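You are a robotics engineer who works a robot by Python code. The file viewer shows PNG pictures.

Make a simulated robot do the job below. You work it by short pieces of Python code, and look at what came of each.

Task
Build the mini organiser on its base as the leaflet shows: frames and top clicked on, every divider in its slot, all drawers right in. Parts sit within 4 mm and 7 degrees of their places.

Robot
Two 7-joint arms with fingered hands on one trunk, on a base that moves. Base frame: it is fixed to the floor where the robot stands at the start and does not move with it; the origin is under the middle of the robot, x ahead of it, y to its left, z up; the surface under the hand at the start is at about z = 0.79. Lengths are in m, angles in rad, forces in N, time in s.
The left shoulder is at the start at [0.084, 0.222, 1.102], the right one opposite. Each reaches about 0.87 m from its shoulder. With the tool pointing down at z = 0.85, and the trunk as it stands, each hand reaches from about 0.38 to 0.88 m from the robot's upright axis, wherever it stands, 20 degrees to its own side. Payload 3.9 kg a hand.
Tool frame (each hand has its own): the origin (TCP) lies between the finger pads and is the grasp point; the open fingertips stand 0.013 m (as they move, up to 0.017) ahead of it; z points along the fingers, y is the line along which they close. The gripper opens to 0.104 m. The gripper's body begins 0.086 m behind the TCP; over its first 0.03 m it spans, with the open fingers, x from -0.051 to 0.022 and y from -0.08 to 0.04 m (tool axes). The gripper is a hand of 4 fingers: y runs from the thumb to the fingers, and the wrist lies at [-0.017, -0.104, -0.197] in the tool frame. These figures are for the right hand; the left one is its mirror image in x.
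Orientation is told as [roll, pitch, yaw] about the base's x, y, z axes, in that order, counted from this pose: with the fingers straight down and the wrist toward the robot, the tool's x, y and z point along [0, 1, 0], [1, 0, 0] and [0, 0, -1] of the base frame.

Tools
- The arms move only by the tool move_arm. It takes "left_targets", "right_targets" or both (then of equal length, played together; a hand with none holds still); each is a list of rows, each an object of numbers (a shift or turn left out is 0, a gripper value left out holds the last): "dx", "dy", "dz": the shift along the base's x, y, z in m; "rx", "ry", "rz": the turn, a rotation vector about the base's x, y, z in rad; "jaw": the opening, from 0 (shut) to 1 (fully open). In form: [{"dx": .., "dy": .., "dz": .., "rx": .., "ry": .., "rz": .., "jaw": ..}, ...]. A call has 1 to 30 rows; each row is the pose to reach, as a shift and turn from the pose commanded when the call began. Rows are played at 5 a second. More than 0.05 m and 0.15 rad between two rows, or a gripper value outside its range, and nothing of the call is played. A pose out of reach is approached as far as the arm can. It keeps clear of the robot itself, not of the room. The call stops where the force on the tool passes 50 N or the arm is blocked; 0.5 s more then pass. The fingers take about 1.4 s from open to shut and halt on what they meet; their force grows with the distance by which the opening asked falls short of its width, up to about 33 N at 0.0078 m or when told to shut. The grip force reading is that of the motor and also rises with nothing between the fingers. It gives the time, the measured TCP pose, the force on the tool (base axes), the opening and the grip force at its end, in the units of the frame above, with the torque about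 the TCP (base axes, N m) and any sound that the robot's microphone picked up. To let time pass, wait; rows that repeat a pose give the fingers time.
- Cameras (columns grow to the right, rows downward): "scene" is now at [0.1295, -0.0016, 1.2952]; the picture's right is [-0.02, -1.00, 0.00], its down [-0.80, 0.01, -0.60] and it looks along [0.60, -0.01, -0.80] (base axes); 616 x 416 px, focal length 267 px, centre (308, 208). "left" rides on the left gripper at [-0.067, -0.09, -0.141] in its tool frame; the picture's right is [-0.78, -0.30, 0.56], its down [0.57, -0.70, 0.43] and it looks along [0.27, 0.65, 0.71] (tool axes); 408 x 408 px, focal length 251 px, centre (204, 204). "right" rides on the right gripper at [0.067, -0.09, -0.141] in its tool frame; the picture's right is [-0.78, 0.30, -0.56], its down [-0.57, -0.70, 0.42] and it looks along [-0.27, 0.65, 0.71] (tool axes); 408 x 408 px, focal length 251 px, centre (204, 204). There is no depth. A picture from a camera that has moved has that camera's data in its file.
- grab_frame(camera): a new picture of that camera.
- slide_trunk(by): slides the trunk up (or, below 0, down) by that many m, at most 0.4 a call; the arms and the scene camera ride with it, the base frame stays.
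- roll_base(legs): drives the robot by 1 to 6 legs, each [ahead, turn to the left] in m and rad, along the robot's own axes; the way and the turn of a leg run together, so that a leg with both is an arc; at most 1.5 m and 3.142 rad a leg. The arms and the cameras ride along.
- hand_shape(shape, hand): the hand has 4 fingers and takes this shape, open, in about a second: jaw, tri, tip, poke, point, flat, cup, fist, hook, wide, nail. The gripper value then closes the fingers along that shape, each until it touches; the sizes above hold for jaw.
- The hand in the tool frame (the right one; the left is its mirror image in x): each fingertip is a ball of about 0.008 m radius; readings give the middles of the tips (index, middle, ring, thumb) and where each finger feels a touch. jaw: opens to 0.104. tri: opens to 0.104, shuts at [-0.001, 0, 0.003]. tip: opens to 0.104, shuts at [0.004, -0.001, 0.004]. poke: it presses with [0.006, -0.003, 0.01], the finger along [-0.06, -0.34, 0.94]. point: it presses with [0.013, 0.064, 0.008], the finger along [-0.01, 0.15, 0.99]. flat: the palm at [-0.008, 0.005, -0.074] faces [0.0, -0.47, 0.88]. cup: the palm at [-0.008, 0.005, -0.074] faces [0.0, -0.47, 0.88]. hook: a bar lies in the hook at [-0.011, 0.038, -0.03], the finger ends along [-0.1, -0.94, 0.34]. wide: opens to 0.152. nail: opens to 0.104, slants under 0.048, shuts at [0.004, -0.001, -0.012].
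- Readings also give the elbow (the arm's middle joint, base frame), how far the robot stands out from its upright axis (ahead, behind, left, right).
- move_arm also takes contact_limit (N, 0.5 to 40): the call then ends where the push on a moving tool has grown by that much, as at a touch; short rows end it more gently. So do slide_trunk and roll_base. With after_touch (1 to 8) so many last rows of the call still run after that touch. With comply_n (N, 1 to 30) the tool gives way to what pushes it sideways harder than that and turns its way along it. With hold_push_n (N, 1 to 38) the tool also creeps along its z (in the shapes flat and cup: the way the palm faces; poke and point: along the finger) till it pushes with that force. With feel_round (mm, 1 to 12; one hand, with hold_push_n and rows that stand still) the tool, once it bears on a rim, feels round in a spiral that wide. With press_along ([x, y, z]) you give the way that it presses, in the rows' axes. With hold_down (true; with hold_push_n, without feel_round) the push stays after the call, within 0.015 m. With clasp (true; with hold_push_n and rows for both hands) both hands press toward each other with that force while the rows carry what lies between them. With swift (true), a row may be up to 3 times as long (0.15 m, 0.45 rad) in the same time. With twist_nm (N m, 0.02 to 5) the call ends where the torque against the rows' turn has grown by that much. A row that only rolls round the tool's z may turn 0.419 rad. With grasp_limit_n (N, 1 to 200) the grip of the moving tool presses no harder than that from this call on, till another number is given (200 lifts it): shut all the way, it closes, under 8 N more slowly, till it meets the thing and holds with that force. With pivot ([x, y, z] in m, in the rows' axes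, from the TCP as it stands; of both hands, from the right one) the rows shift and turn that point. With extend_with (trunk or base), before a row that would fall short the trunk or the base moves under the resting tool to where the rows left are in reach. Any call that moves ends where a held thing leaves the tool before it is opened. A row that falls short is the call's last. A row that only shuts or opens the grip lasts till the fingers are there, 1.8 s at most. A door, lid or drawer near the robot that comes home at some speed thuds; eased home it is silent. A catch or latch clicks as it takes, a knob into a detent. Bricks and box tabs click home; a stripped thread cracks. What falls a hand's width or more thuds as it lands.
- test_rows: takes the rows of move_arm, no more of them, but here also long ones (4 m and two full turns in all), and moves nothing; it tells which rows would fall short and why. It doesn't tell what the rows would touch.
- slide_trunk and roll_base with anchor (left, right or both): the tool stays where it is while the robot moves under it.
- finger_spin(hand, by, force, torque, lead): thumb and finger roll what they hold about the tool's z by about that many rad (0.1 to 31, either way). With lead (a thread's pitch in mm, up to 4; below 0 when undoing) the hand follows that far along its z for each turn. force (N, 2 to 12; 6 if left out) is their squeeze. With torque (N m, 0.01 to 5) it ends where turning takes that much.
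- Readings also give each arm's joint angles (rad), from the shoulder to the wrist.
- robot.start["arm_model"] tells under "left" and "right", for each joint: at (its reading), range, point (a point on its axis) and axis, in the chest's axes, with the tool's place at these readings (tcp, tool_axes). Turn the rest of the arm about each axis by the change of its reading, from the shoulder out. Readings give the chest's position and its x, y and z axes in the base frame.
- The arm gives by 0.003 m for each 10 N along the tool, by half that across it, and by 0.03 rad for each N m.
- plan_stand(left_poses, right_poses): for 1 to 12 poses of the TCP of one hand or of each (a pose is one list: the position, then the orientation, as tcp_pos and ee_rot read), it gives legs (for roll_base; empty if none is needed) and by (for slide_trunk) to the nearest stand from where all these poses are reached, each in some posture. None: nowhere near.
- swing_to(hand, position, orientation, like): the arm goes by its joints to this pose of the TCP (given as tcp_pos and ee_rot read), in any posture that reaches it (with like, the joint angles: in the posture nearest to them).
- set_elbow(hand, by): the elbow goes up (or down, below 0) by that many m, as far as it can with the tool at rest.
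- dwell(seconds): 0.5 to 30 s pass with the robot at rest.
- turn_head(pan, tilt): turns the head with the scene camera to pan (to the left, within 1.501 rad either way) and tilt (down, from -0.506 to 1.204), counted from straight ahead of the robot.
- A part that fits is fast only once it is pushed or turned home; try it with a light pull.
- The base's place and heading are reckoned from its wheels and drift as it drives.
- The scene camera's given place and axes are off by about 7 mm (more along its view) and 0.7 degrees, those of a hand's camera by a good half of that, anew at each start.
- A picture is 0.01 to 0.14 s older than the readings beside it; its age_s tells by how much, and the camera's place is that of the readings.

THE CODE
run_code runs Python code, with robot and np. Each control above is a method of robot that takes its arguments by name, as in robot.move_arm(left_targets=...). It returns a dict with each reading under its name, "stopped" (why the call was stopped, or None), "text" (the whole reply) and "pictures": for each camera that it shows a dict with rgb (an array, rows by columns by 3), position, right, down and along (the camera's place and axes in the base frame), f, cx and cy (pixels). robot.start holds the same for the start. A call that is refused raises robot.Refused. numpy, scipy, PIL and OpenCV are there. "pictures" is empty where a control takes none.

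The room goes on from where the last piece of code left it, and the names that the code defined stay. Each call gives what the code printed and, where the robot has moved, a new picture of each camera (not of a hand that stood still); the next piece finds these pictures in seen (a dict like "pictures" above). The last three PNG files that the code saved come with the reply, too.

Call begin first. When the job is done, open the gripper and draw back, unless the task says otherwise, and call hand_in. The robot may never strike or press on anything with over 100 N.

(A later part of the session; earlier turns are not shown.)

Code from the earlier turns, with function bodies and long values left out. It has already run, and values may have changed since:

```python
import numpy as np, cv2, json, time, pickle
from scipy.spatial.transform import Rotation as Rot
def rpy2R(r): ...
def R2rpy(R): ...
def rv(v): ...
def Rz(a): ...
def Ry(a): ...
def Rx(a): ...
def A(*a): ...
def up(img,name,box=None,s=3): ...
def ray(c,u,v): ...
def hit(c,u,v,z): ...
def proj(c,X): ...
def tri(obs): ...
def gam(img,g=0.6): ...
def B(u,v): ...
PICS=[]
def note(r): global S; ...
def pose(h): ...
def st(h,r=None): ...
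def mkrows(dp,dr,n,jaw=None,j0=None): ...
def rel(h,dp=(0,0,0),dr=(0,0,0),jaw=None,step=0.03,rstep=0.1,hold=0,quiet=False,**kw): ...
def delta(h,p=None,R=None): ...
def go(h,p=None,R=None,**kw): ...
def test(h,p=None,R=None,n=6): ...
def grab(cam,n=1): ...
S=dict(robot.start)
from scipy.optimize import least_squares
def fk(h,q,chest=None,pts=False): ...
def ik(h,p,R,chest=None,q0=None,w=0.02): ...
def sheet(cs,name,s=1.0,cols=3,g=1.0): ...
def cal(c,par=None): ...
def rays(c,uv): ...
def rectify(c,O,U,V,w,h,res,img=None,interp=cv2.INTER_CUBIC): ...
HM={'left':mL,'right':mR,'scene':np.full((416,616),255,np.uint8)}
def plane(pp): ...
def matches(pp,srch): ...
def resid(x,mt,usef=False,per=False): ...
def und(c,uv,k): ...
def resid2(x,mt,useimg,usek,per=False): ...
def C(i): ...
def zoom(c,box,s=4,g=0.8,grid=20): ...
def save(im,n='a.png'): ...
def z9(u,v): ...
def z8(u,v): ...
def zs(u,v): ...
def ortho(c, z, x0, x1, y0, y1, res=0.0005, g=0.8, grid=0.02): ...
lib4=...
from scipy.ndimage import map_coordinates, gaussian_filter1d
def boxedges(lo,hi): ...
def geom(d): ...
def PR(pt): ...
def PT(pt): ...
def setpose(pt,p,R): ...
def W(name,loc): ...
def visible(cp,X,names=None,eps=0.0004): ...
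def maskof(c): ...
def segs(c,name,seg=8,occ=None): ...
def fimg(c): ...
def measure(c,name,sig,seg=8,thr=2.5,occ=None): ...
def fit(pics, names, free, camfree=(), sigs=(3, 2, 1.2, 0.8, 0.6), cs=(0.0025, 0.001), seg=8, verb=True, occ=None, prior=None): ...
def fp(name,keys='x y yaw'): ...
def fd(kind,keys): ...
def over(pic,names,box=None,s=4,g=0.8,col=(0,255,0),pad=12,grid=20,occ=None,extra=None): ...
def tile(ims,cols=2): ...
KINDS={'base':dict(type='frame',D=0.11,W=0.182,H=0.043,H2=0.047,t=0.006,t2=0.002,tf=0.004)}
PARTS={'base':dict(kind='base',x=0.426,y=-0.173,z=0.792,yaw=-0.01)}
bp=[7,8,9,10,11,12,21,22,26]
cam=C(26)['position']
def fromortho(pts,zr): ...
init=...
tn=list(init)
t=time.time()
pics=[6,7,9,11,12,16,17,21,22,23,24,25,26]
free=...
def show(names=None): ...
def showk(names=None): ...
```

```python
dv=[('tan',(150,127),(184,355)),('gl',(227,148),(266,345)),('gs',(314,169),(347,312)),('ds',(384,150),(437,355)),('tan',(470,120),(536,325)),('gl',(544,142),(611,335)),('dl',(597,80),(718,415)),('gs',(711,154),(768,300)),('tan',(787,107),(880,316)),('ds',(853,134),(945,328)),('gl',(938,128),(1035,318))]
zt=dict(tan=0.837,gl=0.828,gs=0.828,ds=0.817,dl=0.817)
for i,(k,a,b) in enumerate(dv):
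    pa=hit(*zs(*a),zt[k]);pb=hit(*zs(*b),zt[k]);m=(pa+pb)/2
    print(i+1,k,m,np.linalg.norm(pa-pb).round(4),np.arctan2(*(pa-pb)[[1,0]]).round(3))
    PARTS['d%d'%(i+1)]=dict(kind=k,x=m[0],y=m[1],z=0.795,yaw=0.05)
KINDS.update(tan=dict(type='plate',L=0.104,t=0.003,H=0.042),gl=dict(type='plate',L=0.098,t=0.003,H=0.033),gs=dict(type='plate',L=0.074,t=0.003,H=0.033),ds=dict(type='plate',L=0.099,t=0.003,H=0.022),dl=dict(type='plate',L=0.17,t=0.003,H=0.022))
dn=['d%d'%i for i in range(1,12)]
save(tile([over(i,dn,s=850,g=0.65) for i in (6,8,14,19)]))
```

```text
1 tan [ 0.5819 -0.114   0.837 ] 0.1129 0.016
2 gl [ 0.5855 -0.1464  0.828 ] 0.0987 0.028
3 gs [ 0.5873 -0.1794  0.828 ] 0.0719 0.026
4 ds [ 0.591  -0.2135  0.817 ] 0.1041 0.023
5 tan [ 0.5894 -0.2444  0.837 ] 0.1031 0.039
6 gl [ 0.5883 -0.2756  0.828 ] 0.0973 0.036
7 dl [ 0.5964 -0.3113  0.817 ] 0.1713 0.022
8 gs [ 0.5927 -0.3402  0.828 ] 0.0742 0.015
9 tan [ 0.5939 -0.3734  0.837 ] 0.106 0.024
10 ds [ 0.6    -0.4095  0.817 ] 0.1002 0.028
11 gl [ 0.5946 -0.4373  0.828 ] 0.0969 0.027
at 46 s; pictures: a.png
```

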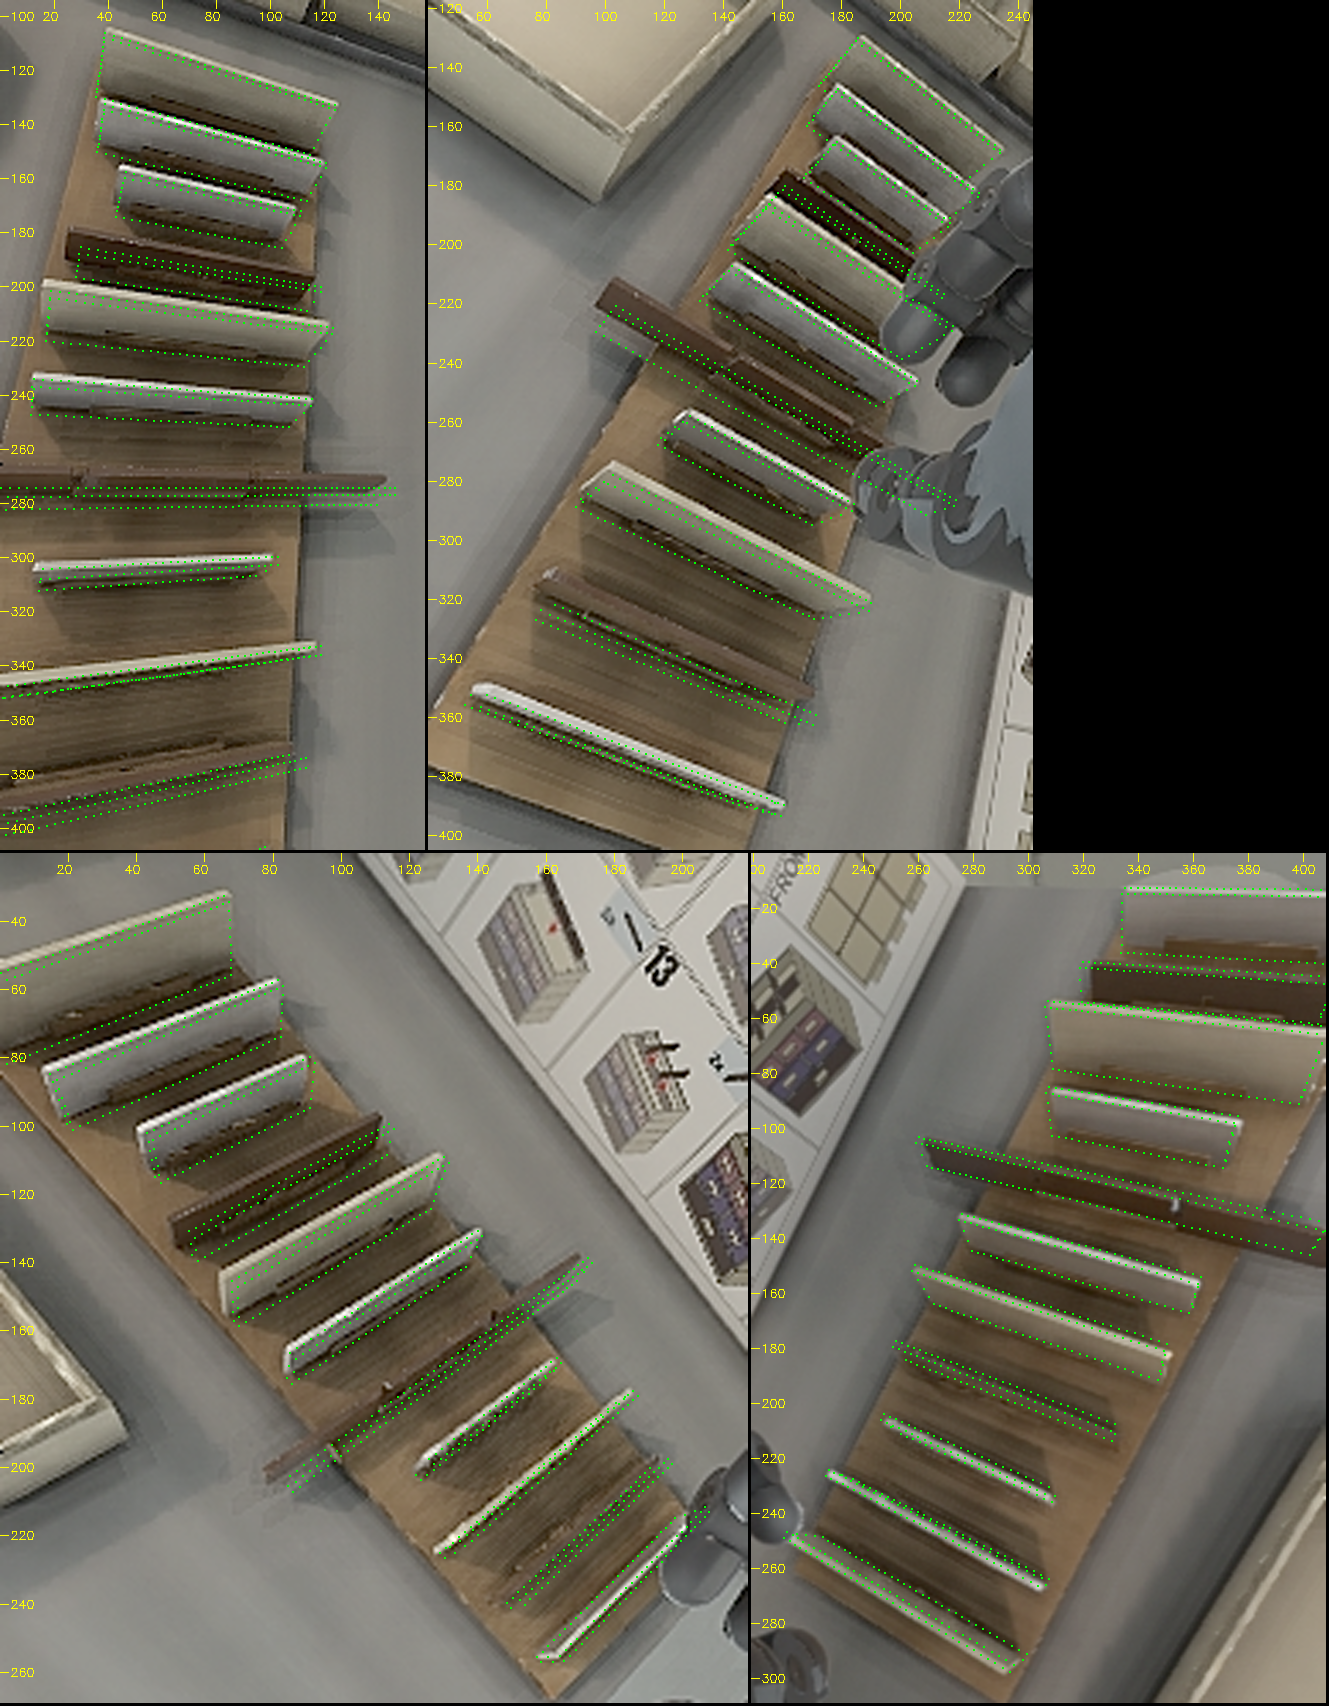

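```python
RY=0.037
for i in range(11):
    p=PARTS['d%d'%(i+1)]; s_=-(i-5)*0.0322
    p.update(x=0.5895-s_*np.sin(RY),y=-0.2745+s_*np.cos(RY),z=0.798,yaw=RY)
    KINDS['cheek']=dict(type='plate',L=0.06,t=0.01,H=0.012)
    PARTS['ch%d'%(i+1)]=dict(kind='cheek',x=p['x'],y=p['y'],z=0.797,yaw=RY)
KINDS['tan']['H']=0.041;KINDS['gl']['H']=0.032;KINDS['gs']['H']=0.032;KINDS['ds']['H']=0.025;KINDS['dl']['H']=0.025
pics=[4,5,6,7,8,9,11,12,13,14,15,16,17,18,19,20,21,26]
free=sum([fp(n,'x y z yaw') for n in dn],[])+sum([fd(k,'L H') for k in('tan','gl','gs','ds','dl')],[])
fit(pics,dn,free,sigs=(2,1.5,1,0.8,0.6),verb=False,prior=dict(z=0.001))
free=free+sum([fd(k,'t') for k in('tan','gl','gs','ds','dl')],[])
fit(pics,dn,free,sigs=(0.8,0.6),verb=False,prior=dict(z=0.001))
show(dn);showk(('tan','gl','gs','ds','dl'))
save(tile([over(i,dn,s=850,g=0.65) for i in (6,8,14,19)]))
```

```text
d1 x=582.4 y=-113.9 z=798.8 yaw=33.5
d2 x=583.4 y=-146.0 z=799.4 yaw=33.6
d3 x=584.5 y=-178.0 z=798.3 yaw=31.4
d4 x=585.6 y=-210.1 z=798.6 yaw=31.1
d5 x=586.6 y=-242.1 z=798.9 yaw=33.1
d6 x=587.7 y=-274.4 z=799.0 yaw=34.1
d7 x=588.7 y=-306.5 z=801.4 yaw=34.0
d8 x=589.9 y=-338.5 z=797.7 yaw=37.8
d9 x=590.6 y=-370.5 z=798.7 yaw=31.5
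d10 x=591.9 y=-402.9 z=798.3 yaw=34.0
d11 x=593.0 y=-435.0 z=798.6 yaw=32.0
tan L=104.3 t=3.2 H=42.4
gl L=98.3 t=2.8 H=31.9
gs L=73.8 t=2.8 H=33.1
ds L=98.6 t=2.9 H=28.4
dl L=168.6 t=3.1 H=25.2
at 46 s; pictures: a.png
```

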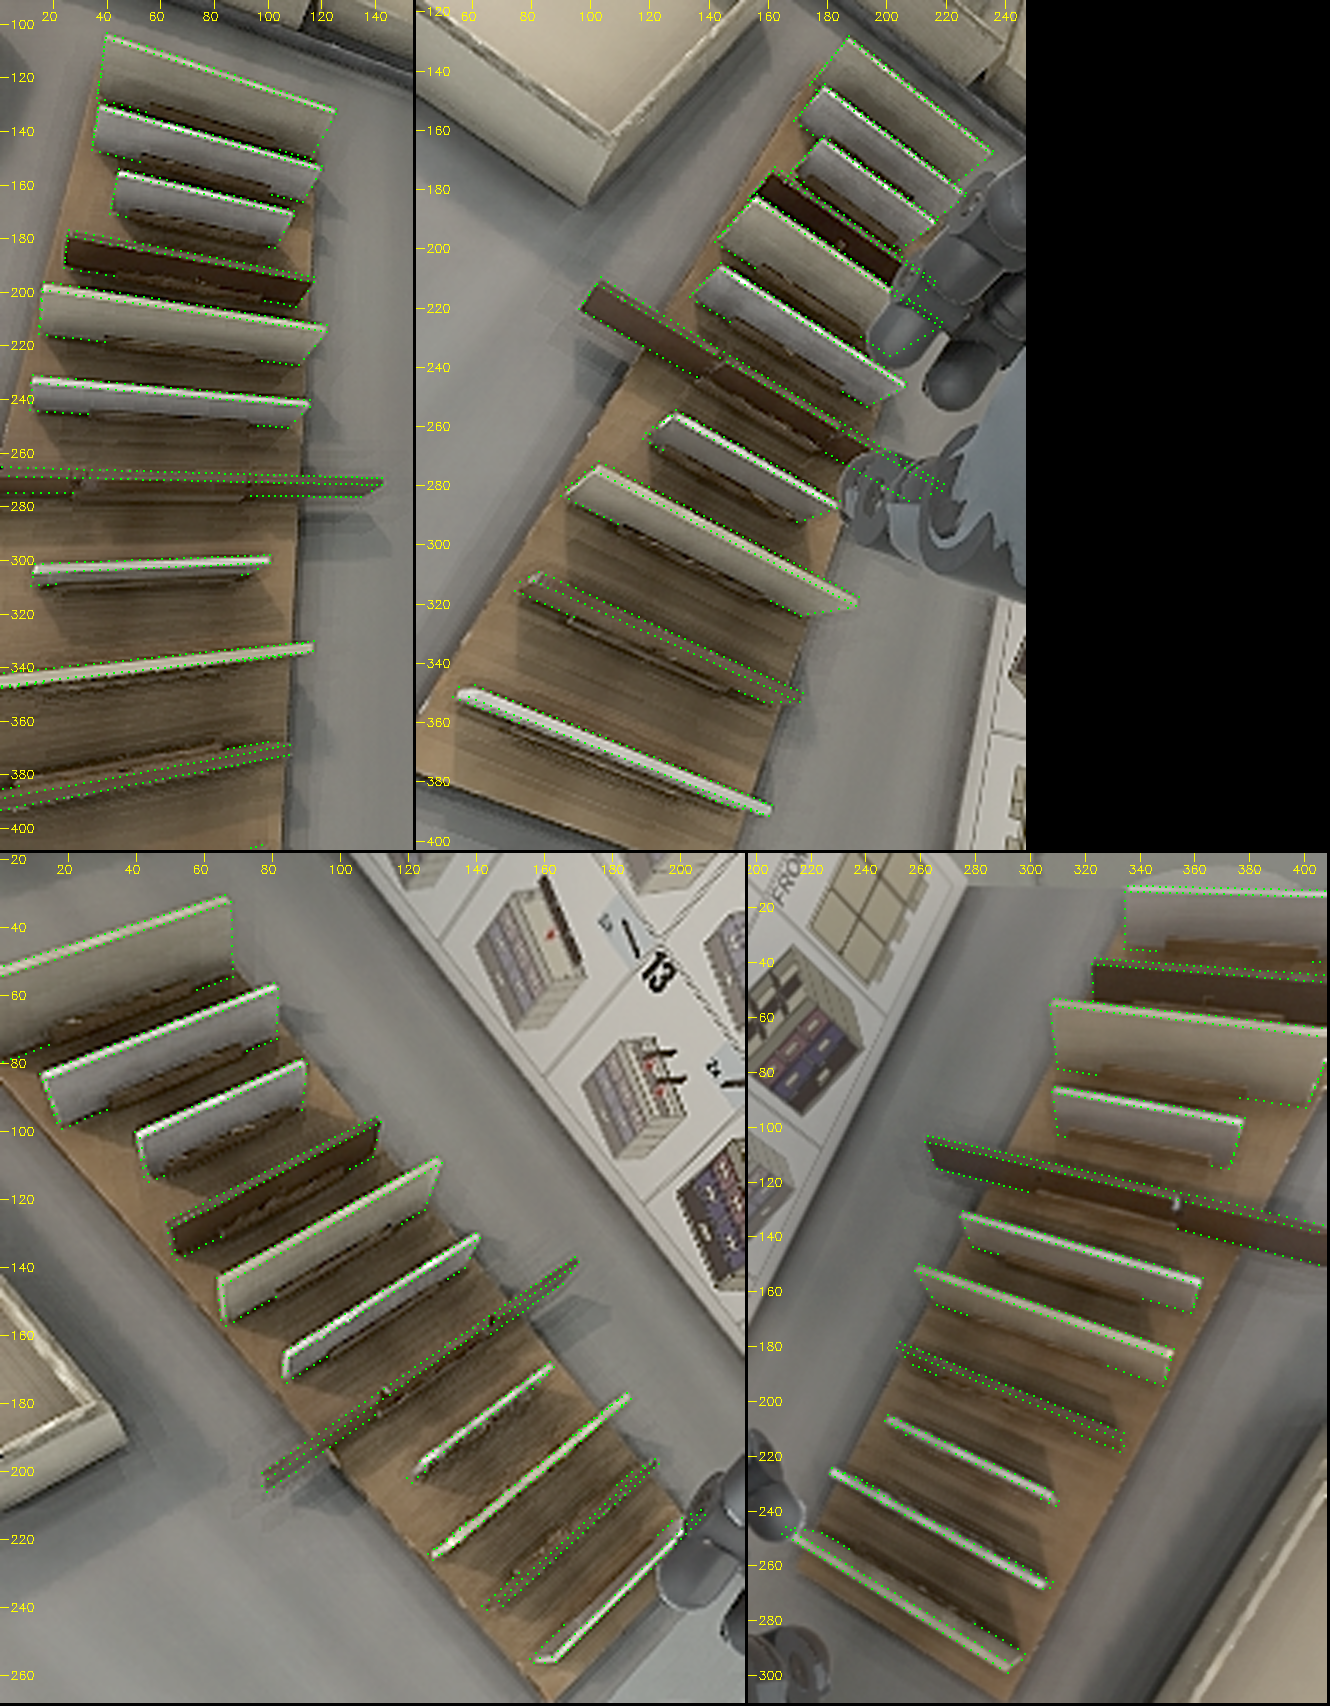

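```python
def camat(h,p,R):
    c=PICS[26-1] if h=='left' else PICS[15]
    if h=='left':
        t=A(-0.067,-0.0905,-0.141);M=np.array([[-0.7767,-0.2954,0.5565],[0.5718,-0.7013,0.4258],[0.2644,0.6488,0.7135]]).T
    else:
        t=A(0.0673,-0.0905,-0.140);M=np.array([[-0.7763,0.2956,-0.5568],[-0.5722,-0.701,0.4256],[-0.2644,0.6491,0.7133]]).T
    Mw=R@M
    return cal(dict(cam=h,position=p+R@t,right=Mw[:,0],down=Mw[:,1],along=Mw[:,2],f=250.6,cx=204.,cy=204.,rgb=None))
pl,Rl=A(0.55,0.02,1.03),rpy2R([0,0,-0.9])
cc=camat('left',pl,Rl); d=ray(cc,330,130); pr=cc['position']+d*0.22; print(cc['position'],d,pr)
best=[]
for a in np.arange(0,6.28,0.39):
    xx=-d; z0=A(0,0,-1); z0=z0-xx*(z0@xx); z0/=np.linalg.norm(z0); zz=rv(xx*a)@z0; Rr=np.c_[xx,np.cross(zz,xx),zz]
    q,e,er,mg=ik('right',pr,Rr); wr=pr+Rr@A(-0.017,-0.104,-0.197); cm=pr+Rr@A(0.067,-0.09,-0.141)
    print('%.2f'%a,'%.3f %.3f %.2f'%(e,er,mg),wr.round(2),cm.round(2),R2rpy(Rr).round(2))
```

```text
[0.4458 0.0395 1.1698] [ 0.1816 -0.6405 -0.7462] [ 0.4858 -0.1014  1.0056]
0.00 0.000 0.000 0.22 [ 0.43 -0.28  1.12] [ 0.42 -0.18  1.15] [0.84 0.   0.28]
0.39 0.000 0.000 0.51 [ 0.51 -0.28  1.14] [ 0.48 -0.18  1.17] [0.88 0.26 0.57]
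0.78 0.000 0.000 0.52 [ 0.59 -0.25  1.13] [ 0.54 -0.17  1.16] [1.01 0.49 0.91]
1.17 0.000 0.000 0.22 [ 0.66 -0.2   1.11] [ 0.59 -0.13  1.15] [1.24 0.66 1.33]
1.56 0.010 0.066 0.00 [ 0.7  -0.14  1.06] [ 0.63 -0.09  1.12] [1.56 0.73 1.83]
1.95 0.042 0.295 0.00 [ 0.71 -0.07  1.01] [ 0.64 -0.04  1.08] [1.89 0.67 2.34]
2.34 0.066 0.486 0.00 [ 0.68 -0.01  0.95] [0.62 0.01 1.03] [2.13 0.5  2.76]
2.73 0.067 0.566 0.00 [0.63 0.03 0.9 ] [0.59 0.05 0.99] [2.26 0.27 3.1 ]
3.12 0.042 0.366 0.00 [0.55 0.06 0.86] [0.53 0.07 0.96] [ 2.3   0.01 -2.88]
3.51 0.009 0.074 0.00 [0.47 0.05 0.85] [0.47 0.07 0.95] [ 2.26 -0.24 -2.58]
3.90 0.000 0.000 0.24 [0.39 0.03 0.85] [0.41 0.05 0.95] [ 2.15 -0.48 -2.25]
4.29 0.011 0.299 0.00 [ 0.32 -0.02  0.88] [0.36 0.02 0.96] [ 1.92 -0.65 -1.84]
4.68 0.000 0.000 0.00 [ 0.28 -0.09  0.92] [ 0.32 -0.03  0.99] [ 1.6  -0.73 -1.34]
5.07 0.000 0.000 0.15 [ 0.27 -0.15  0.97] [ 0.31 -0.08  1.03] [ 1.27 -0.67 -0.83]
5.46 0.000 0.000 0.21 [ 0.29 -0.21  1.03] [ 0.32 -0.12  1.08] [ 1.03 -0.51 -0.4 ]
5.85 0.000 0.000 0.17 [ 0.35 -0.26  1.08] [ 0.36 -0.16  1.12] [ 0.89 -0.28 -0.06]
6.24 0.000 0.000 0.20 [ 0.42 -0.28  1.12] [ 0.41 -0.18  1.15] [ 0.84 -0.03  0.24]
at 46 s; pictures: none, as the robot has not moved
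```

```python
go('left',pl,Rl,step=0.04,rstep=0.12,hold=1)
Rr=rpy2R([0.88,0.26,0.57])
go('right',pr+A(0,-0.06,0.02),Rr,step=0.04,rstep=0.12)
go('right',pr,Rr,hold=1)
def prof(c,h='right'):
    p,R=c[h+'_pose']
    im=gam(rectify(C(c),p+R@A(0.003,-0.08,-0.12),R[:,1],R[:,2],0.16,0.145,0.0003),0.6)
    for y in np.arange(-0.07,0.08,0.01):
        for z in np.arange(-0.11,0.025,0.01):
            cv2.circle(im,(int((y+0.08)/0.0003),int((z+0.12)/0.0003)),1,(255,255,0) if abs(y)>1e-6 and abs(z)>1e-6 else (255,0,0),-1)
    return im
ims=[]
for shape in('jaw','tri','tip'):
    r=note(robot.hand_shape(shape=shape,hand='right'))
    for j in (0.12,0.0):
        r=rel('right',jaw=j,hold=2,quiet=True)
        print(shape,j,r['right_finger_gap'],r['right_grip_force'],r['right_fingertips'])
        ims.append(prof(grab('left',2)))
save(tile([ims[i] for i in(0,2,4,1,3,5)],3))
```

```text
left p [0.5524 0.0197 1.0287] rpy [0.004, 0.003, -0.893] F [0.0, 0.2, 0.9] T [0.02, -0.03, -0.02] gap 0.0197 gf 0.0 stop None
right p [ 0.4857 -0.1607  1.0272] rpy [0.88, 0.262, 0.577] F [-0.1, 0.8, -0.8] T [0.01, 0.02, -0.03] gap 0.0227 gf 0.0 stop None
right p [ 0.4846 -0.1002  1.0038] rpy [0.877, 0.262, 0.569] F [-0.4, -0.2, 0.6] T [0.0, 0.01, 0.01] gap 0.0227 gf 0.0 stop None
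jaw 0.12 0.0121 0.1 [[0.0077, 0.0139, 0.0033], [-0.0114, 0.0142, 0.0045], [-0.0311, 0.0147, 0.0004], [-0.0002, -0.0144, 0.0032]]
jaw 0.0 0.0 33.2 [[0.0074, 0.0034, 0.0034], [-0.0115, 0.0029, 0.0037], [-0.0302, 0.0043, 0.0004], [-0.0008, -0.0007, 0.0]]
tri 0.12 0.012 0.0 [[0.0079, 0.014, 0.0035], [-0.0107, 0.0136, 0.0041], [-0.0294, -0.0069, -0.0544], [0.0003, -0.0155, 0.0036]]
tri 0.0 0.0002 33.1 [[0.0072, 0.0045, 0.0041], [-0.0101, 0.002, 0.002], [-0.0301, -0.007, -0.0607], [-0.0008, -0.0003, 0.0017]]
tip 0.12 0.0121 0.0 [[0.0083, 0.0135, 0.0043], [-0.0101, -0.004, -0.0461], [-0.0288, -0.0073, -0.0543], [0.0003, -0.015, 0.0029]]
tip 0.0 0.0 32.8 [[0.0056, -0.0121, -0.004], [-0.01, -0.0003, -0.05], [-0.0306, -0.007, -0.0608], [-0.0043, 0.0095, -0.0042]]
at 67 s; pictures: scene, right, left, a.png
```

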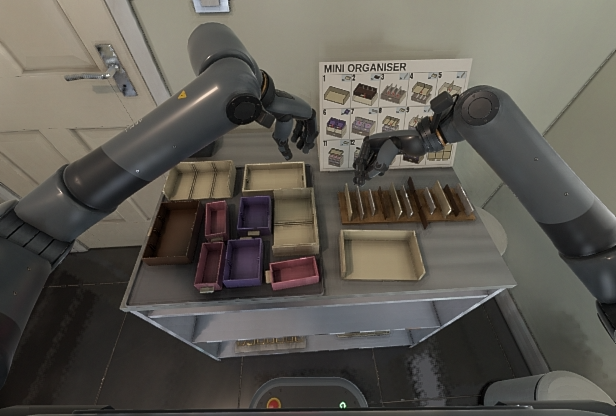

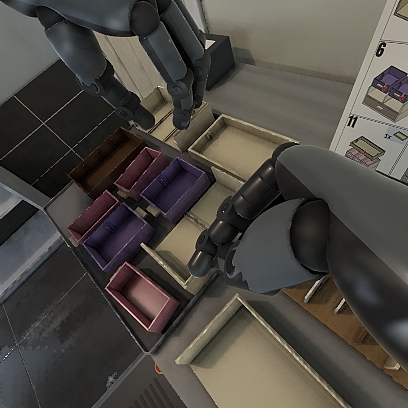

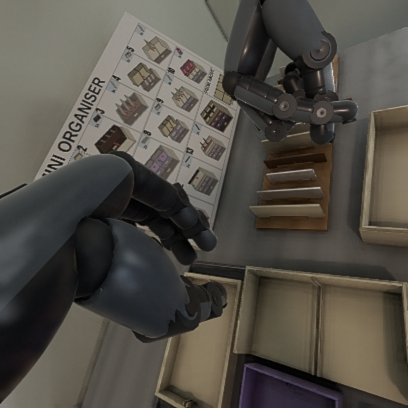

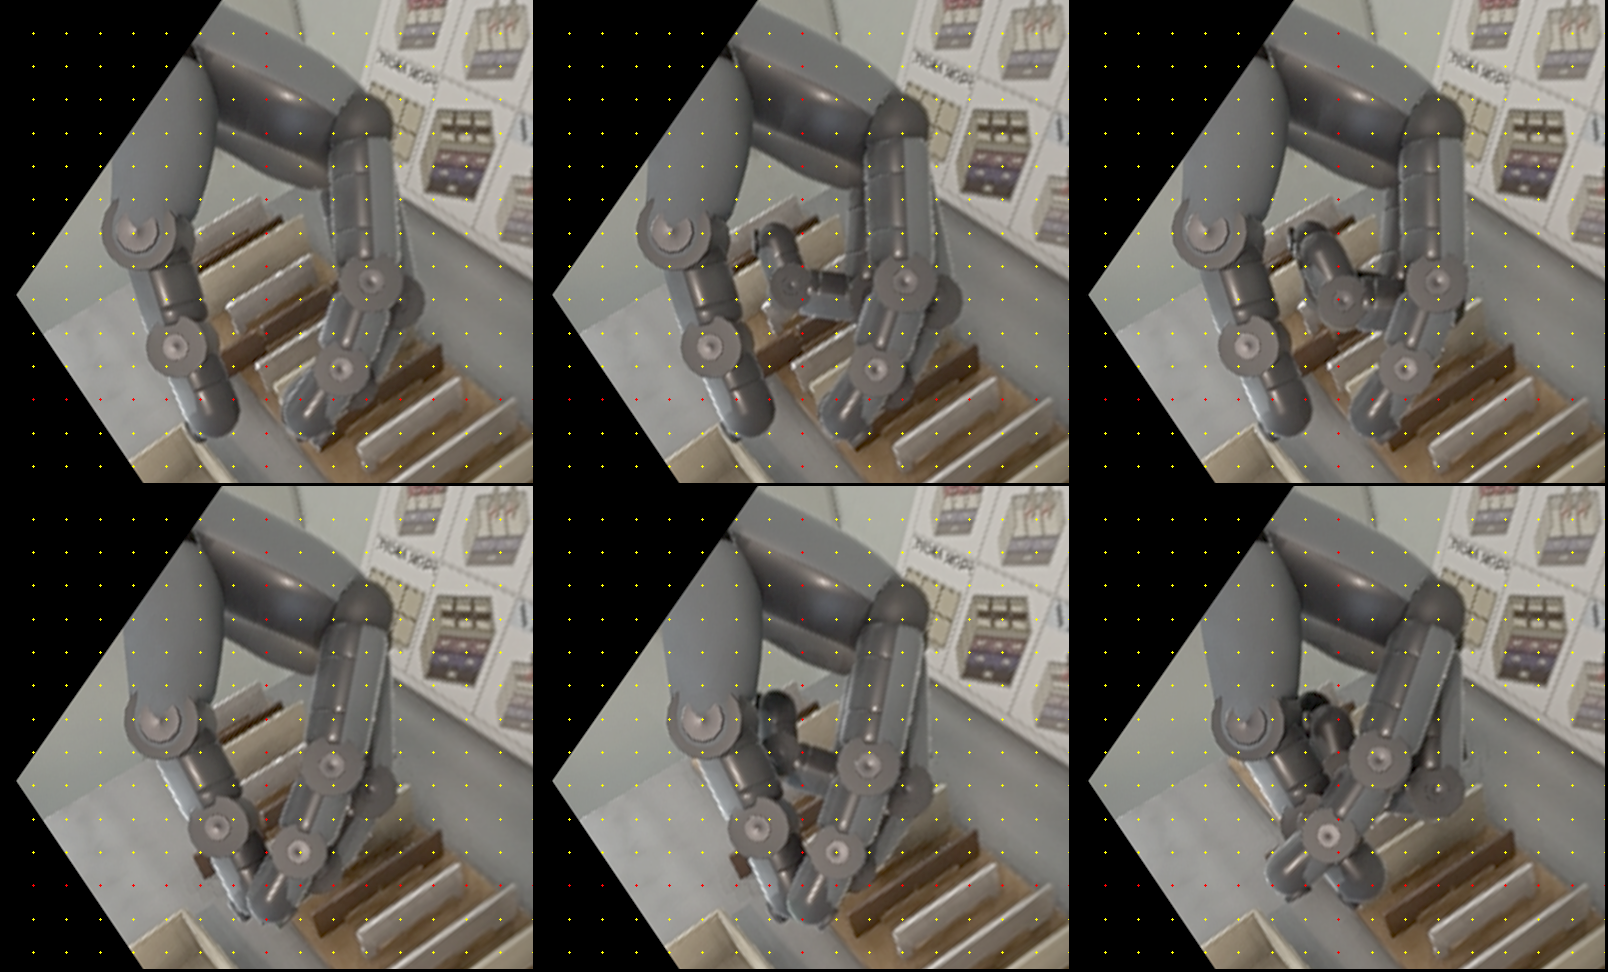

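```python
r=rel('right',jaw=0.3,hold=2,quiet=True)
r=note(robot.hand_shape(shape='tri',hand='right')); rel('right',jaw=0.2,quiet=True)
go('right',A(0.48,-0.42,1.02),rpy2R([0,0,1.2]),step=0.04,rstep=0.12)
for k in('brown','pink','purple'): KINDS[k].update(hw=0.03,hd=0.012,hh=0.006,hz=0.02,D=0.1047,H=0.037,t=0.003)
for n in('brown','pkA','pkB','pkC','puA','puB'): PARTS[n]['z']=0.7947
cs=[]
for p,o in [((0.58,0.36,0.93),(0,0,-1.2)),((0.57,0.40,0.88),(0,0,-1.5)),((0.56,0.37,0.875),(0,0,-0.7))]:
    r=go('left',A(*p),rpy2R(o),step=0.04,rstep=0.12,hold=1)
    if r['stopped']: break
    cs.append(grab('left',3))
print([c['id'] for c in cs])
save(tile([zoom(c,(170,60,408,408),3,0.55) for c in cs[1:]]))
```

```text
right p [ 0.4821 -0.4201  1.0211] rpy [0.001, -0.003, 1.205] F [0.5, 0.0, 1.3] T [-0.02, 0.0, 0.01] gap 0.0215 gf 0.1 stop None
left p [0.5782 0.3596 0.9311] rpy [0.002, -0.004, -1.201] F [0.2, 0.0, -0.6] T [0.04, 0.0, 0.03] gap 0.0197 gf 0.0 stop None
left p [0.5715 0.4014 0.8809] rpy [0.001, -0.002, -1.504] F [1.0, 0.3, -0.2] T [-0.01, 0.01, 0.0] gap 0.0197 gf 0.0 stop None
left p [0.5592 0.371  0.8756] rpy [-0.002, 0.005, -0.697] F [0.7, -0.4, 0.1] T [0.02, 0.0, 0.01] gap 0.0197 gf 0.1 stop None
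[33, 34, 35]
at 79 s; pictures: scene, right, left, a.png
```

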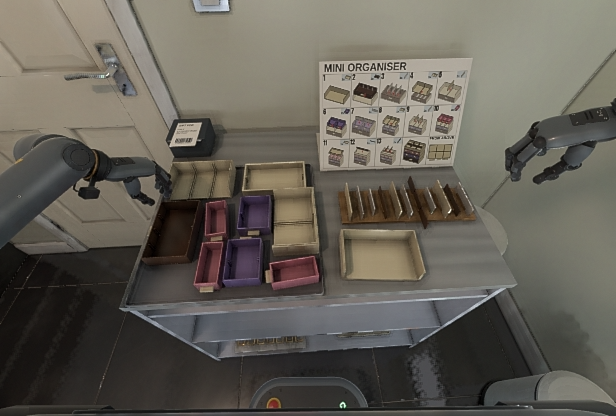

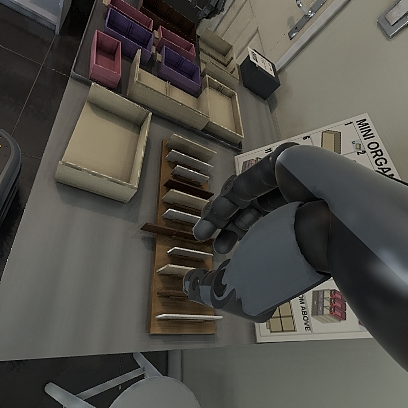

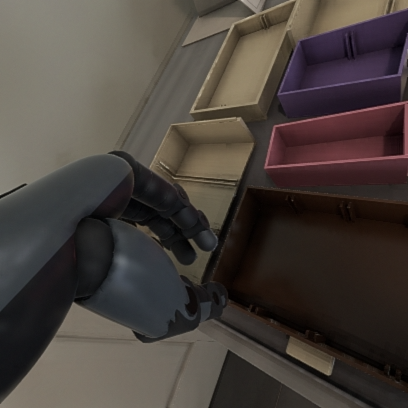

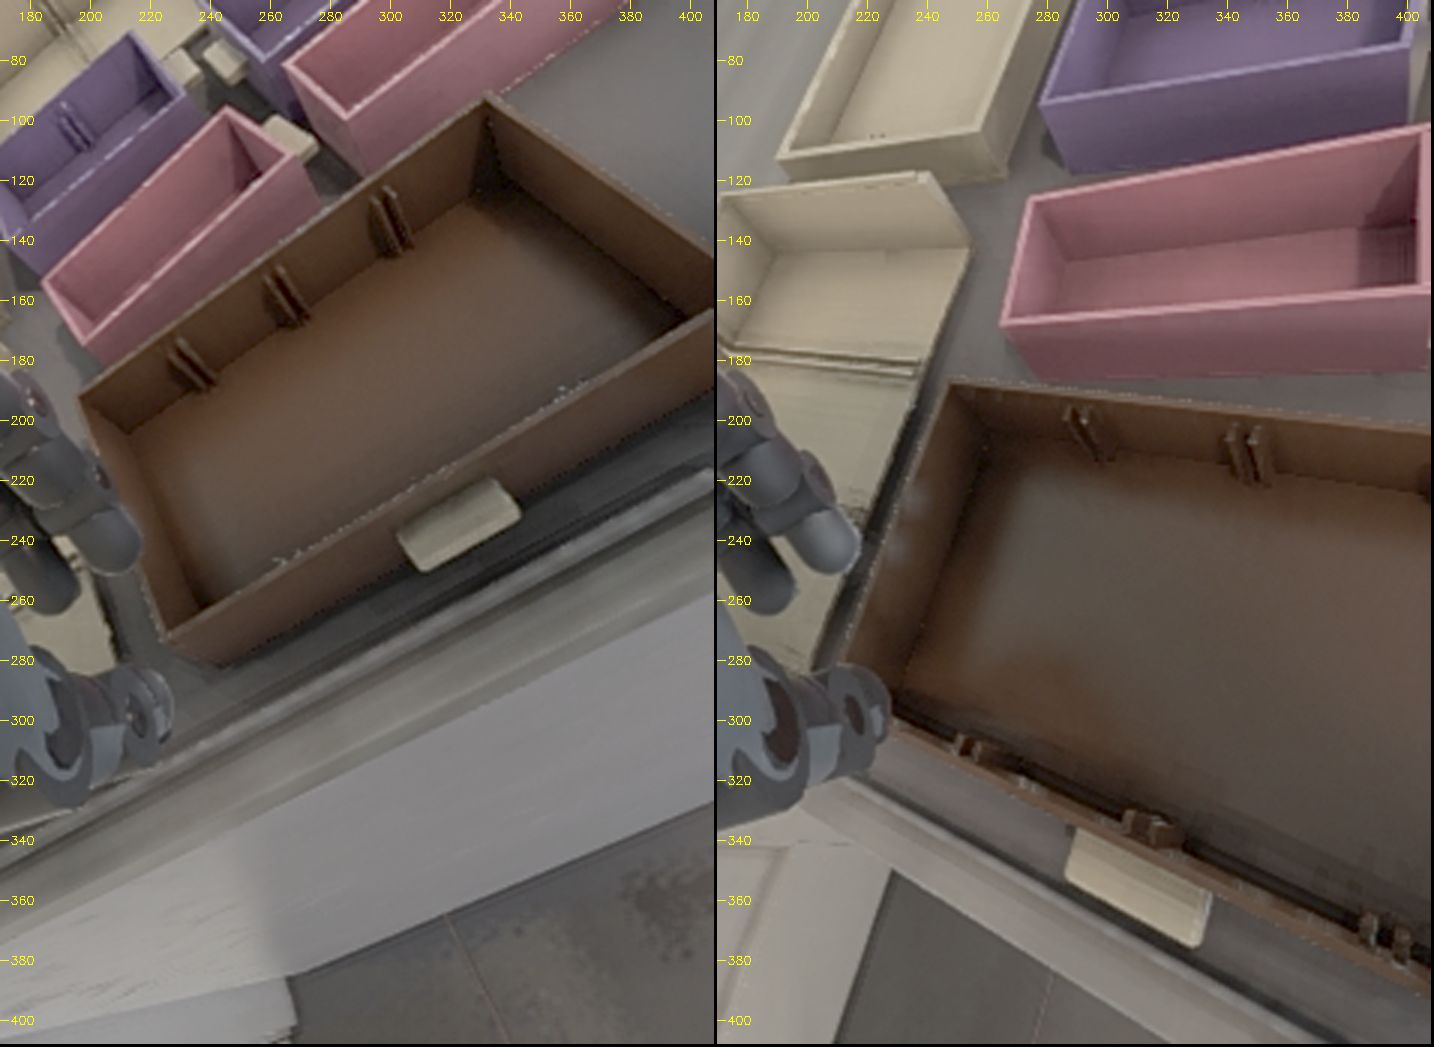

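```python
nm=['brown','pkA','pkB','puA','puB','pkC']
pics=[9,22,23,24,25,26,33,34,35]
free=sum([fp(n,'x y yaw') for n in nm],[])+fd('brown','hw hd hh hz')+fd('pink','hw hd hh hz')+fd('purple','hw hd hh hz')
fit(pics,nm+['f3','top'],free,camfree=[22,23,24,25,33,34,35],sigs=(2,1.5,1,0.8),verb=False)
free=sum([fp(n,'x y z yaw') for n in nm],[])+sum([fd(k,'D W H t hw hd hh hz') for k in('brown','pink','purple')],[])
fit(pics,nm+['f3','top'],free,camfree=[22,23,24,25,33,34,35],sigs=(0.8,0.6),verb=False,prior=dict(z=0.0005))
show(nm);showk(('brown','pink','purple'))
def face(pic,name,O,U,V,w,h,res=0.00015,g=0.55,tick=0.005):
    c=C(pic);R=PR(PARTS[name]);O=np.array(O,float);U=np.array(U,float);V=np.array(V,float)
    im=gam(rectify(c,W(name,O),R@U,R@V,w,h,res),g)
    u0=O@U;v0=O@V
    for k in range(int(np.ceil(u0/tick)),int((u0+w)/tick)+1):
        u=int((k*tick-u0)/res);cv2.line(im,(u,0),(u,6 if k%2 else 12),(255,255,0),1)
        if k%2==0: cv2.putText(im,'%d'%round(k*tick*1000*U.sum()),(u-10,24),cv2.FONT_HERSHEY_SIMPLEX,0.4,(255,255,0),1)
    for k in range(int(np.ceil(v0/tick)),int((v0+h)/tick)+1):
        v=int((k*tick-v0)/res);cv2.line(im,(0,v),(6 if k%2 else 12,v),(255,255,0),1)
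        if k%2==0: cv2.putText(im,'%d'%round(k*tick*1000*V.sum()),(14,v+4),cv2.FONT_HERSHEY_SIMPLEX,0.4,(255,255,0),1)
    return im
save(tile([face(34,'brown',(0.0455,0.09,0.045),(0,-1,0),(0,0,-1),0.18,0.05),face(35,'brown',(0.0455,0.09,0.045),(0,-1,0),(0,0,-1),0.18,0.05),face(35,'brown',(-0.035,0.09,0.032),(0,-1,0),(-1,0,0),0.18,0.035),face(34,'brown',(-0.0523,0.09,0.045),(0,-1,0),(0,0,-1),0.18,0.05)],1))
save(tile([over(i,nm,box=(170,0,408,408),s=2.5,g=0.55) for i in (34,35)]),'b.png')
```

```text
brown x=497.0 y=334.4 z=795.0 yaw=-1517.5
pkA x=526.3 y=233.4 z=794.9 yaw=186.9
pkB x=400.7 y=222.0 z=794.9 yaw=54.8
pkC x=380.7 y=28.6 z=794.6 yaw=-1398.7
puA x=543.9 y=136.2 z=794.5 yaw=52.5
puB x=409.3 y=147.0 z=794.6 yaw=3201.2
brown D=104.3 W=168.6 H=36.9 t=2.6 tf=3.0 hw=28.9 hd=12.5 hh=0.4 hz=23.3
pink D=104.5 W=50.4 H=37.0 t=2.7 tf=3.0 hw=28.6 hd=12.3 hh=4.0 hz=23.4
purple D=104.6 W=80.2 H=37.3 t=2.8 tf=3.0 hw=28.7 hd=12.3 hh=4.2 hz=23.7
at 79 s; pictures: a.png, b.png
```

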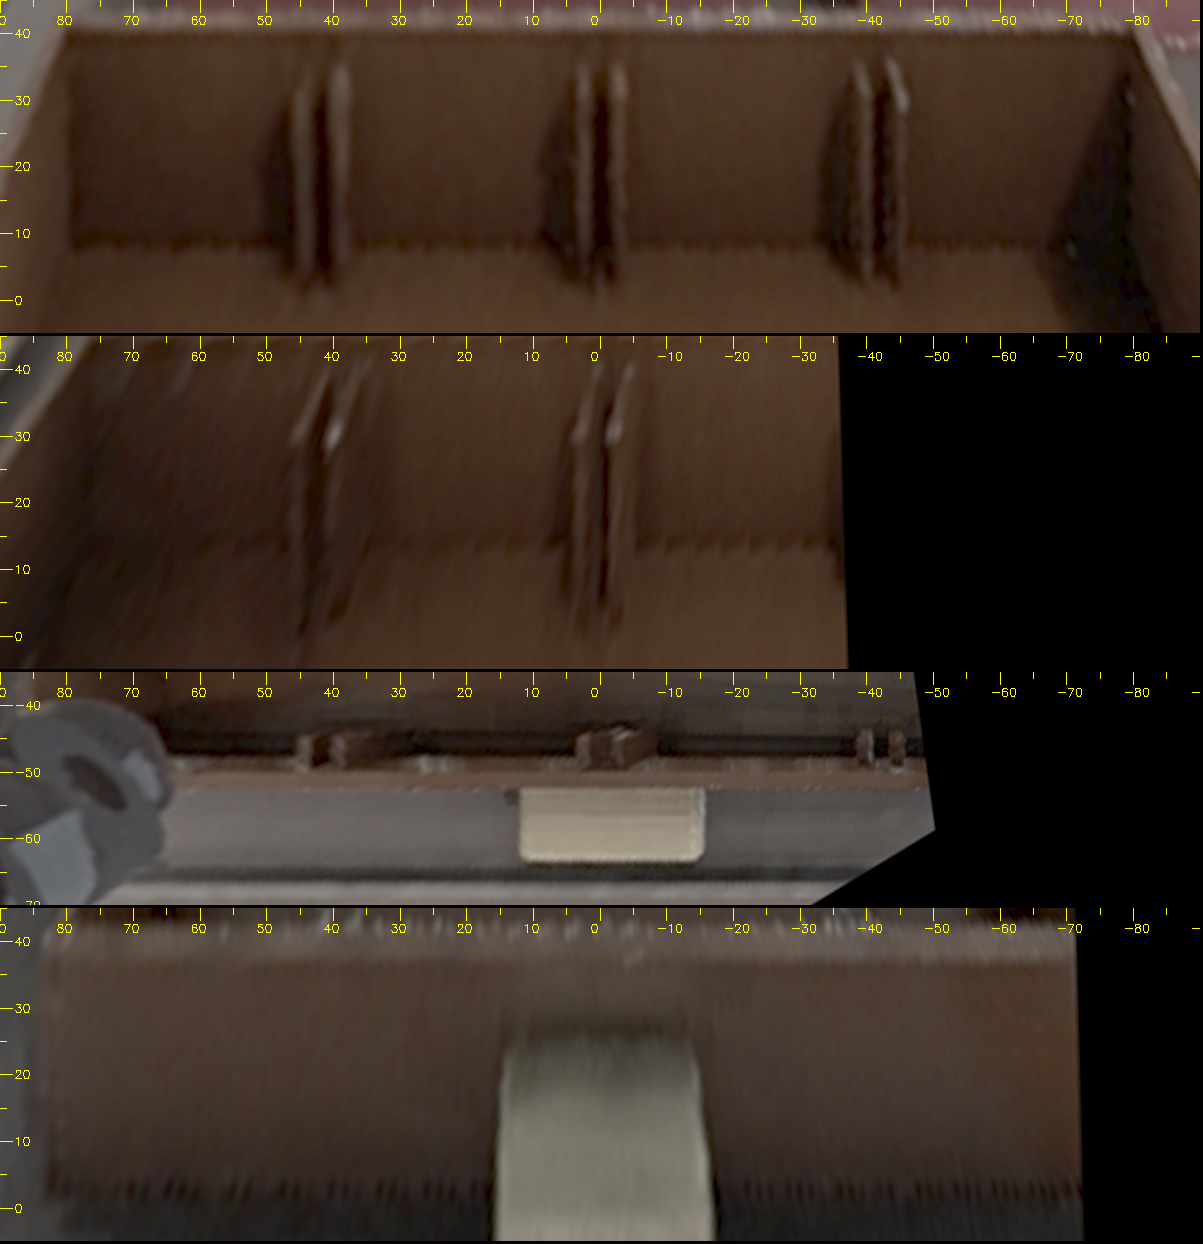

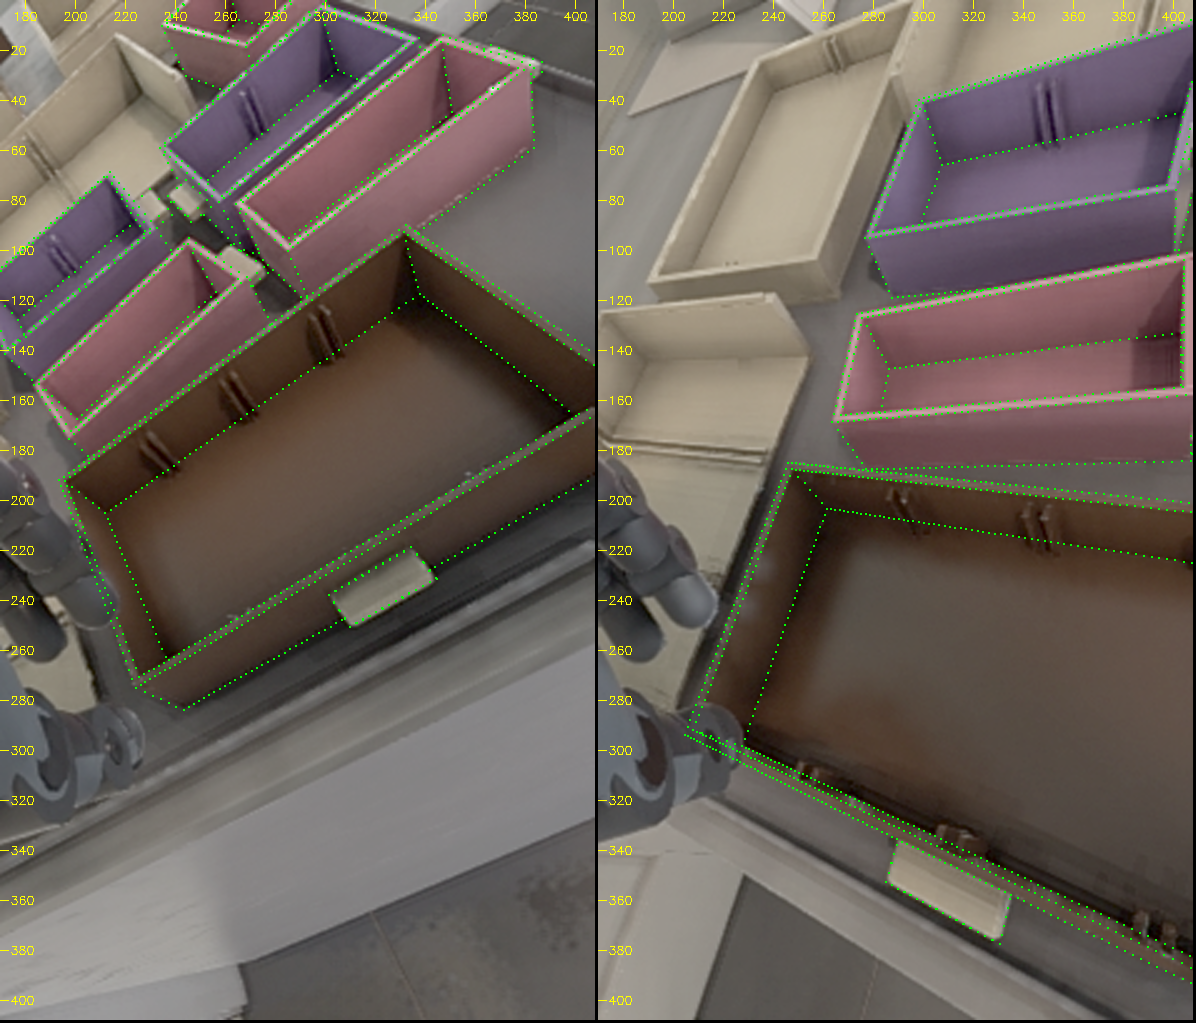

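```python
lib5=r'''
def spheres(c):
    out=[]
    def cap(a,b,r0,r1=None,n=None):
        r1=r0 if r1 is None else r1
        n=n or max(2,int(np.linalg.norm(np.array(a)-np.array(b))/(0.4*min(r0,r1))))
        return [(np.array(a)+(np.array(b)-np.array(a))*t,r0+(r1-r0)*t) for t in np.linspace(0,1,n)]
    for h,sg in(('right',1),('left',-1)):
        p,R=c[h+'_pose'];T=np.array(c[h+'_tips']);L=[]
        t=T[3];j1=t+A(0,-0.0125+min(0.012,max(0,-t[1]-0.015)*0.25),-0.019);j2=A(0,t[1]*0.4-0.033,-0.05);j3=A(0,-0.035,-0.095)
        L+=cap(t,j1,0.009,0.0115)+cap(j1,j2,0.011,0.015)+cap(j2,j3,0.015,0.02)
        for i in range(3):
            t=T[i];x=(0.007,-0.013,-0.033)[i]*sg
            if t[2]>-0.02:
                j1=t+A(0,0.008-min(0.008,max(0,t[1]-0.015)*0.15),-0.012);j2=A(x,t[1]*0.65+0.023,-0.035)
            else: j1=A(x,-0.003,-0.035);j2=A(x,0.02,-0.03)
            L+=cap(t,j1,0.009,0.0105)+cap(j1,j2,0.0105,0.012)+cap(j2,A(x,0.028,-0.083),0.012)
            L+=cap(A(x,0.028,-0.085),A(x,-0.04,-0.12),0.015,0.02)
        L+=cap(A(-0.017*sg,-0.05,-0.125),A(-0.017*sg,-0.104,-0.197),0.032,0.045)
        if c['cam']!=h: L+=cap(A(0.067*sg,-0.09,-0.141),A(0.04*sg,-0.11,-0.19),0.03)
        L=[(p+R@a,r) for a,r in L]
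        if c['cam']!=h:
            w=p+R@A(-0.017*sg,-0.104,-0.197);el=np.array(c[h+'_elbow'])
            L+=cap(w,el,0.055)+cap(el,np.array(c['chest'][0])+A(0.084,-0.222*sg,0),0.06)
        out+=L
    return out
def mkmask(c,grow=2):
    cc=C(c);H,Wd=c['rgb'].shape[:2];m=np.full((H,Wd),255,np.uint8)
    for X,r in spheres(c):
        d=X-cc['position'];L=np.linalg.norm(d)
        if L<r*1.1: continue
        d/=L;u=np.cross(d,[0.3,0.5,0.8]);u/=np.linalg.norm(u);v=np.cross(d,u);s=r/L
        a=np.linspace(0,2*np.pi,16,endpoint=False)[:,None]
        D=d*np.sqrt(1-s*s)+s*(np.cos(a)*u+np.sin(a)*v)
        if (D@cc['along']).min()<0.1: continue
        cv2.fillConvexPoly(m,np.round(proj(cc,cc['position']+D)).astype(np.int32),0)
    return cv2.erode(m,np.ones((2*grow+1,2*grow+1)))
def grab(cam,n=2):
    r=robot.grab_frame(camera=cam); c=dict(r['pictures'][cam])
    if n>1:
        acc=c['rgb'].astype(np.float32)
        for i in range(n-1): acc+=robot.grab_frame(camera=cam)['pictures'][cam]['rgb']
        c['rgb']=np.clip(acc/n+0.5,0,255).astype(np.uint8)
    c['cam']=cam; c['id']=len(PICS)
    for h in('left','right'): c[h+'_pose']=pose(h);c[h+'_tips']=S[h+'_fingertips'];c[h+'_elbow']=S[h+'_elbow']
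    c['chest']=(S['chest position'],S['chest axes']); c['head']=S['head pan, tilt']; c['base']=S['robot x, y, heading']
    c['mask']=mkmask(c)
    PICS.append(c); return c
def showmask(c):
    im=gam(c['rgb'],0.7).copy();e=cv2.Canny(c['mask'],50,100)>0;im[e]=(255,255,0);return im
def tips(h):
    print('  tips',S[h+'_fingertips'],[ (k,v) for k,v in S.items() if 'touch' in k and h in k and k in S['text']])
def shape(h,s,jaw=None):
    r=note(robot.hand_shape(shape=s,hand=h))
    if jaw is not None: rel(h,jaw=jaw,hold=1,quiet=True)
def force(h,t=1.0):
    r=note(robot.dwell(seconds=t)); print('  dwell',h,'F',r[h+'_ft_force'],'T',r[h+'_ft_torque']); return r
'''
open('lib5.py','w').write(lib5); exec(lib5)
for k in('brown','pink','purple'): KINDS[k].update(D=0.1045,H=0.037,t=0.0027,hw=0.0286,hd=0.0123,hh=0.004,hz=0.0235)
rel('left',(0,0,0.04),quiet=True)
shape('left','tri',0.16)
yb=PARTS['brown']['yaw']
gp=W('brown',(-0.0509,-0.0225,0.0325))
go('left',gp+A(0,0,0.03),rpy2R([0,0,yb]),hold=1)
c=grab('left');s_=grab('scene')
fit([c],['brown','pkA','pkB','puA'],[],camfree=[c['id']],sigs=(2,1.2,0.8));print(c['dpar']*1000)
p,R=pose('left');T=p+np.array(S['left_fingertips'])@R.T;print((T-PT(PARTS['brown']))@PR(PARTS['brown'])*1000)
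save(tile([over(c,['brown'],box=(100,50,408,408),s=2.5,g=0.55,extra=T),showmask(c),showmask(s_)],3))
```

```text
left p [0.4707 0.3832 0.8595] rpy [0.002, -0.001, -1.518] F [0.0, 0.2, -0.9] T [-0.02, -0.03, 0.01] gap 0.0159 gf 0.1 stop None
segs 217 / 218 med |r| 0.21 
[-0.3943  0.815  -0.7528  0.8856  0.4035 -1.0023  0.    ]
[[-34.1906 -31.1251  60.861 ]
 [-34.7819 -13.6245  60.6954]
 [-56.3309   5.8691 119.1129]
 [-67.3884 -23.7119  62.2426]]
at 85 s; pictures: scene, left, a.png
```

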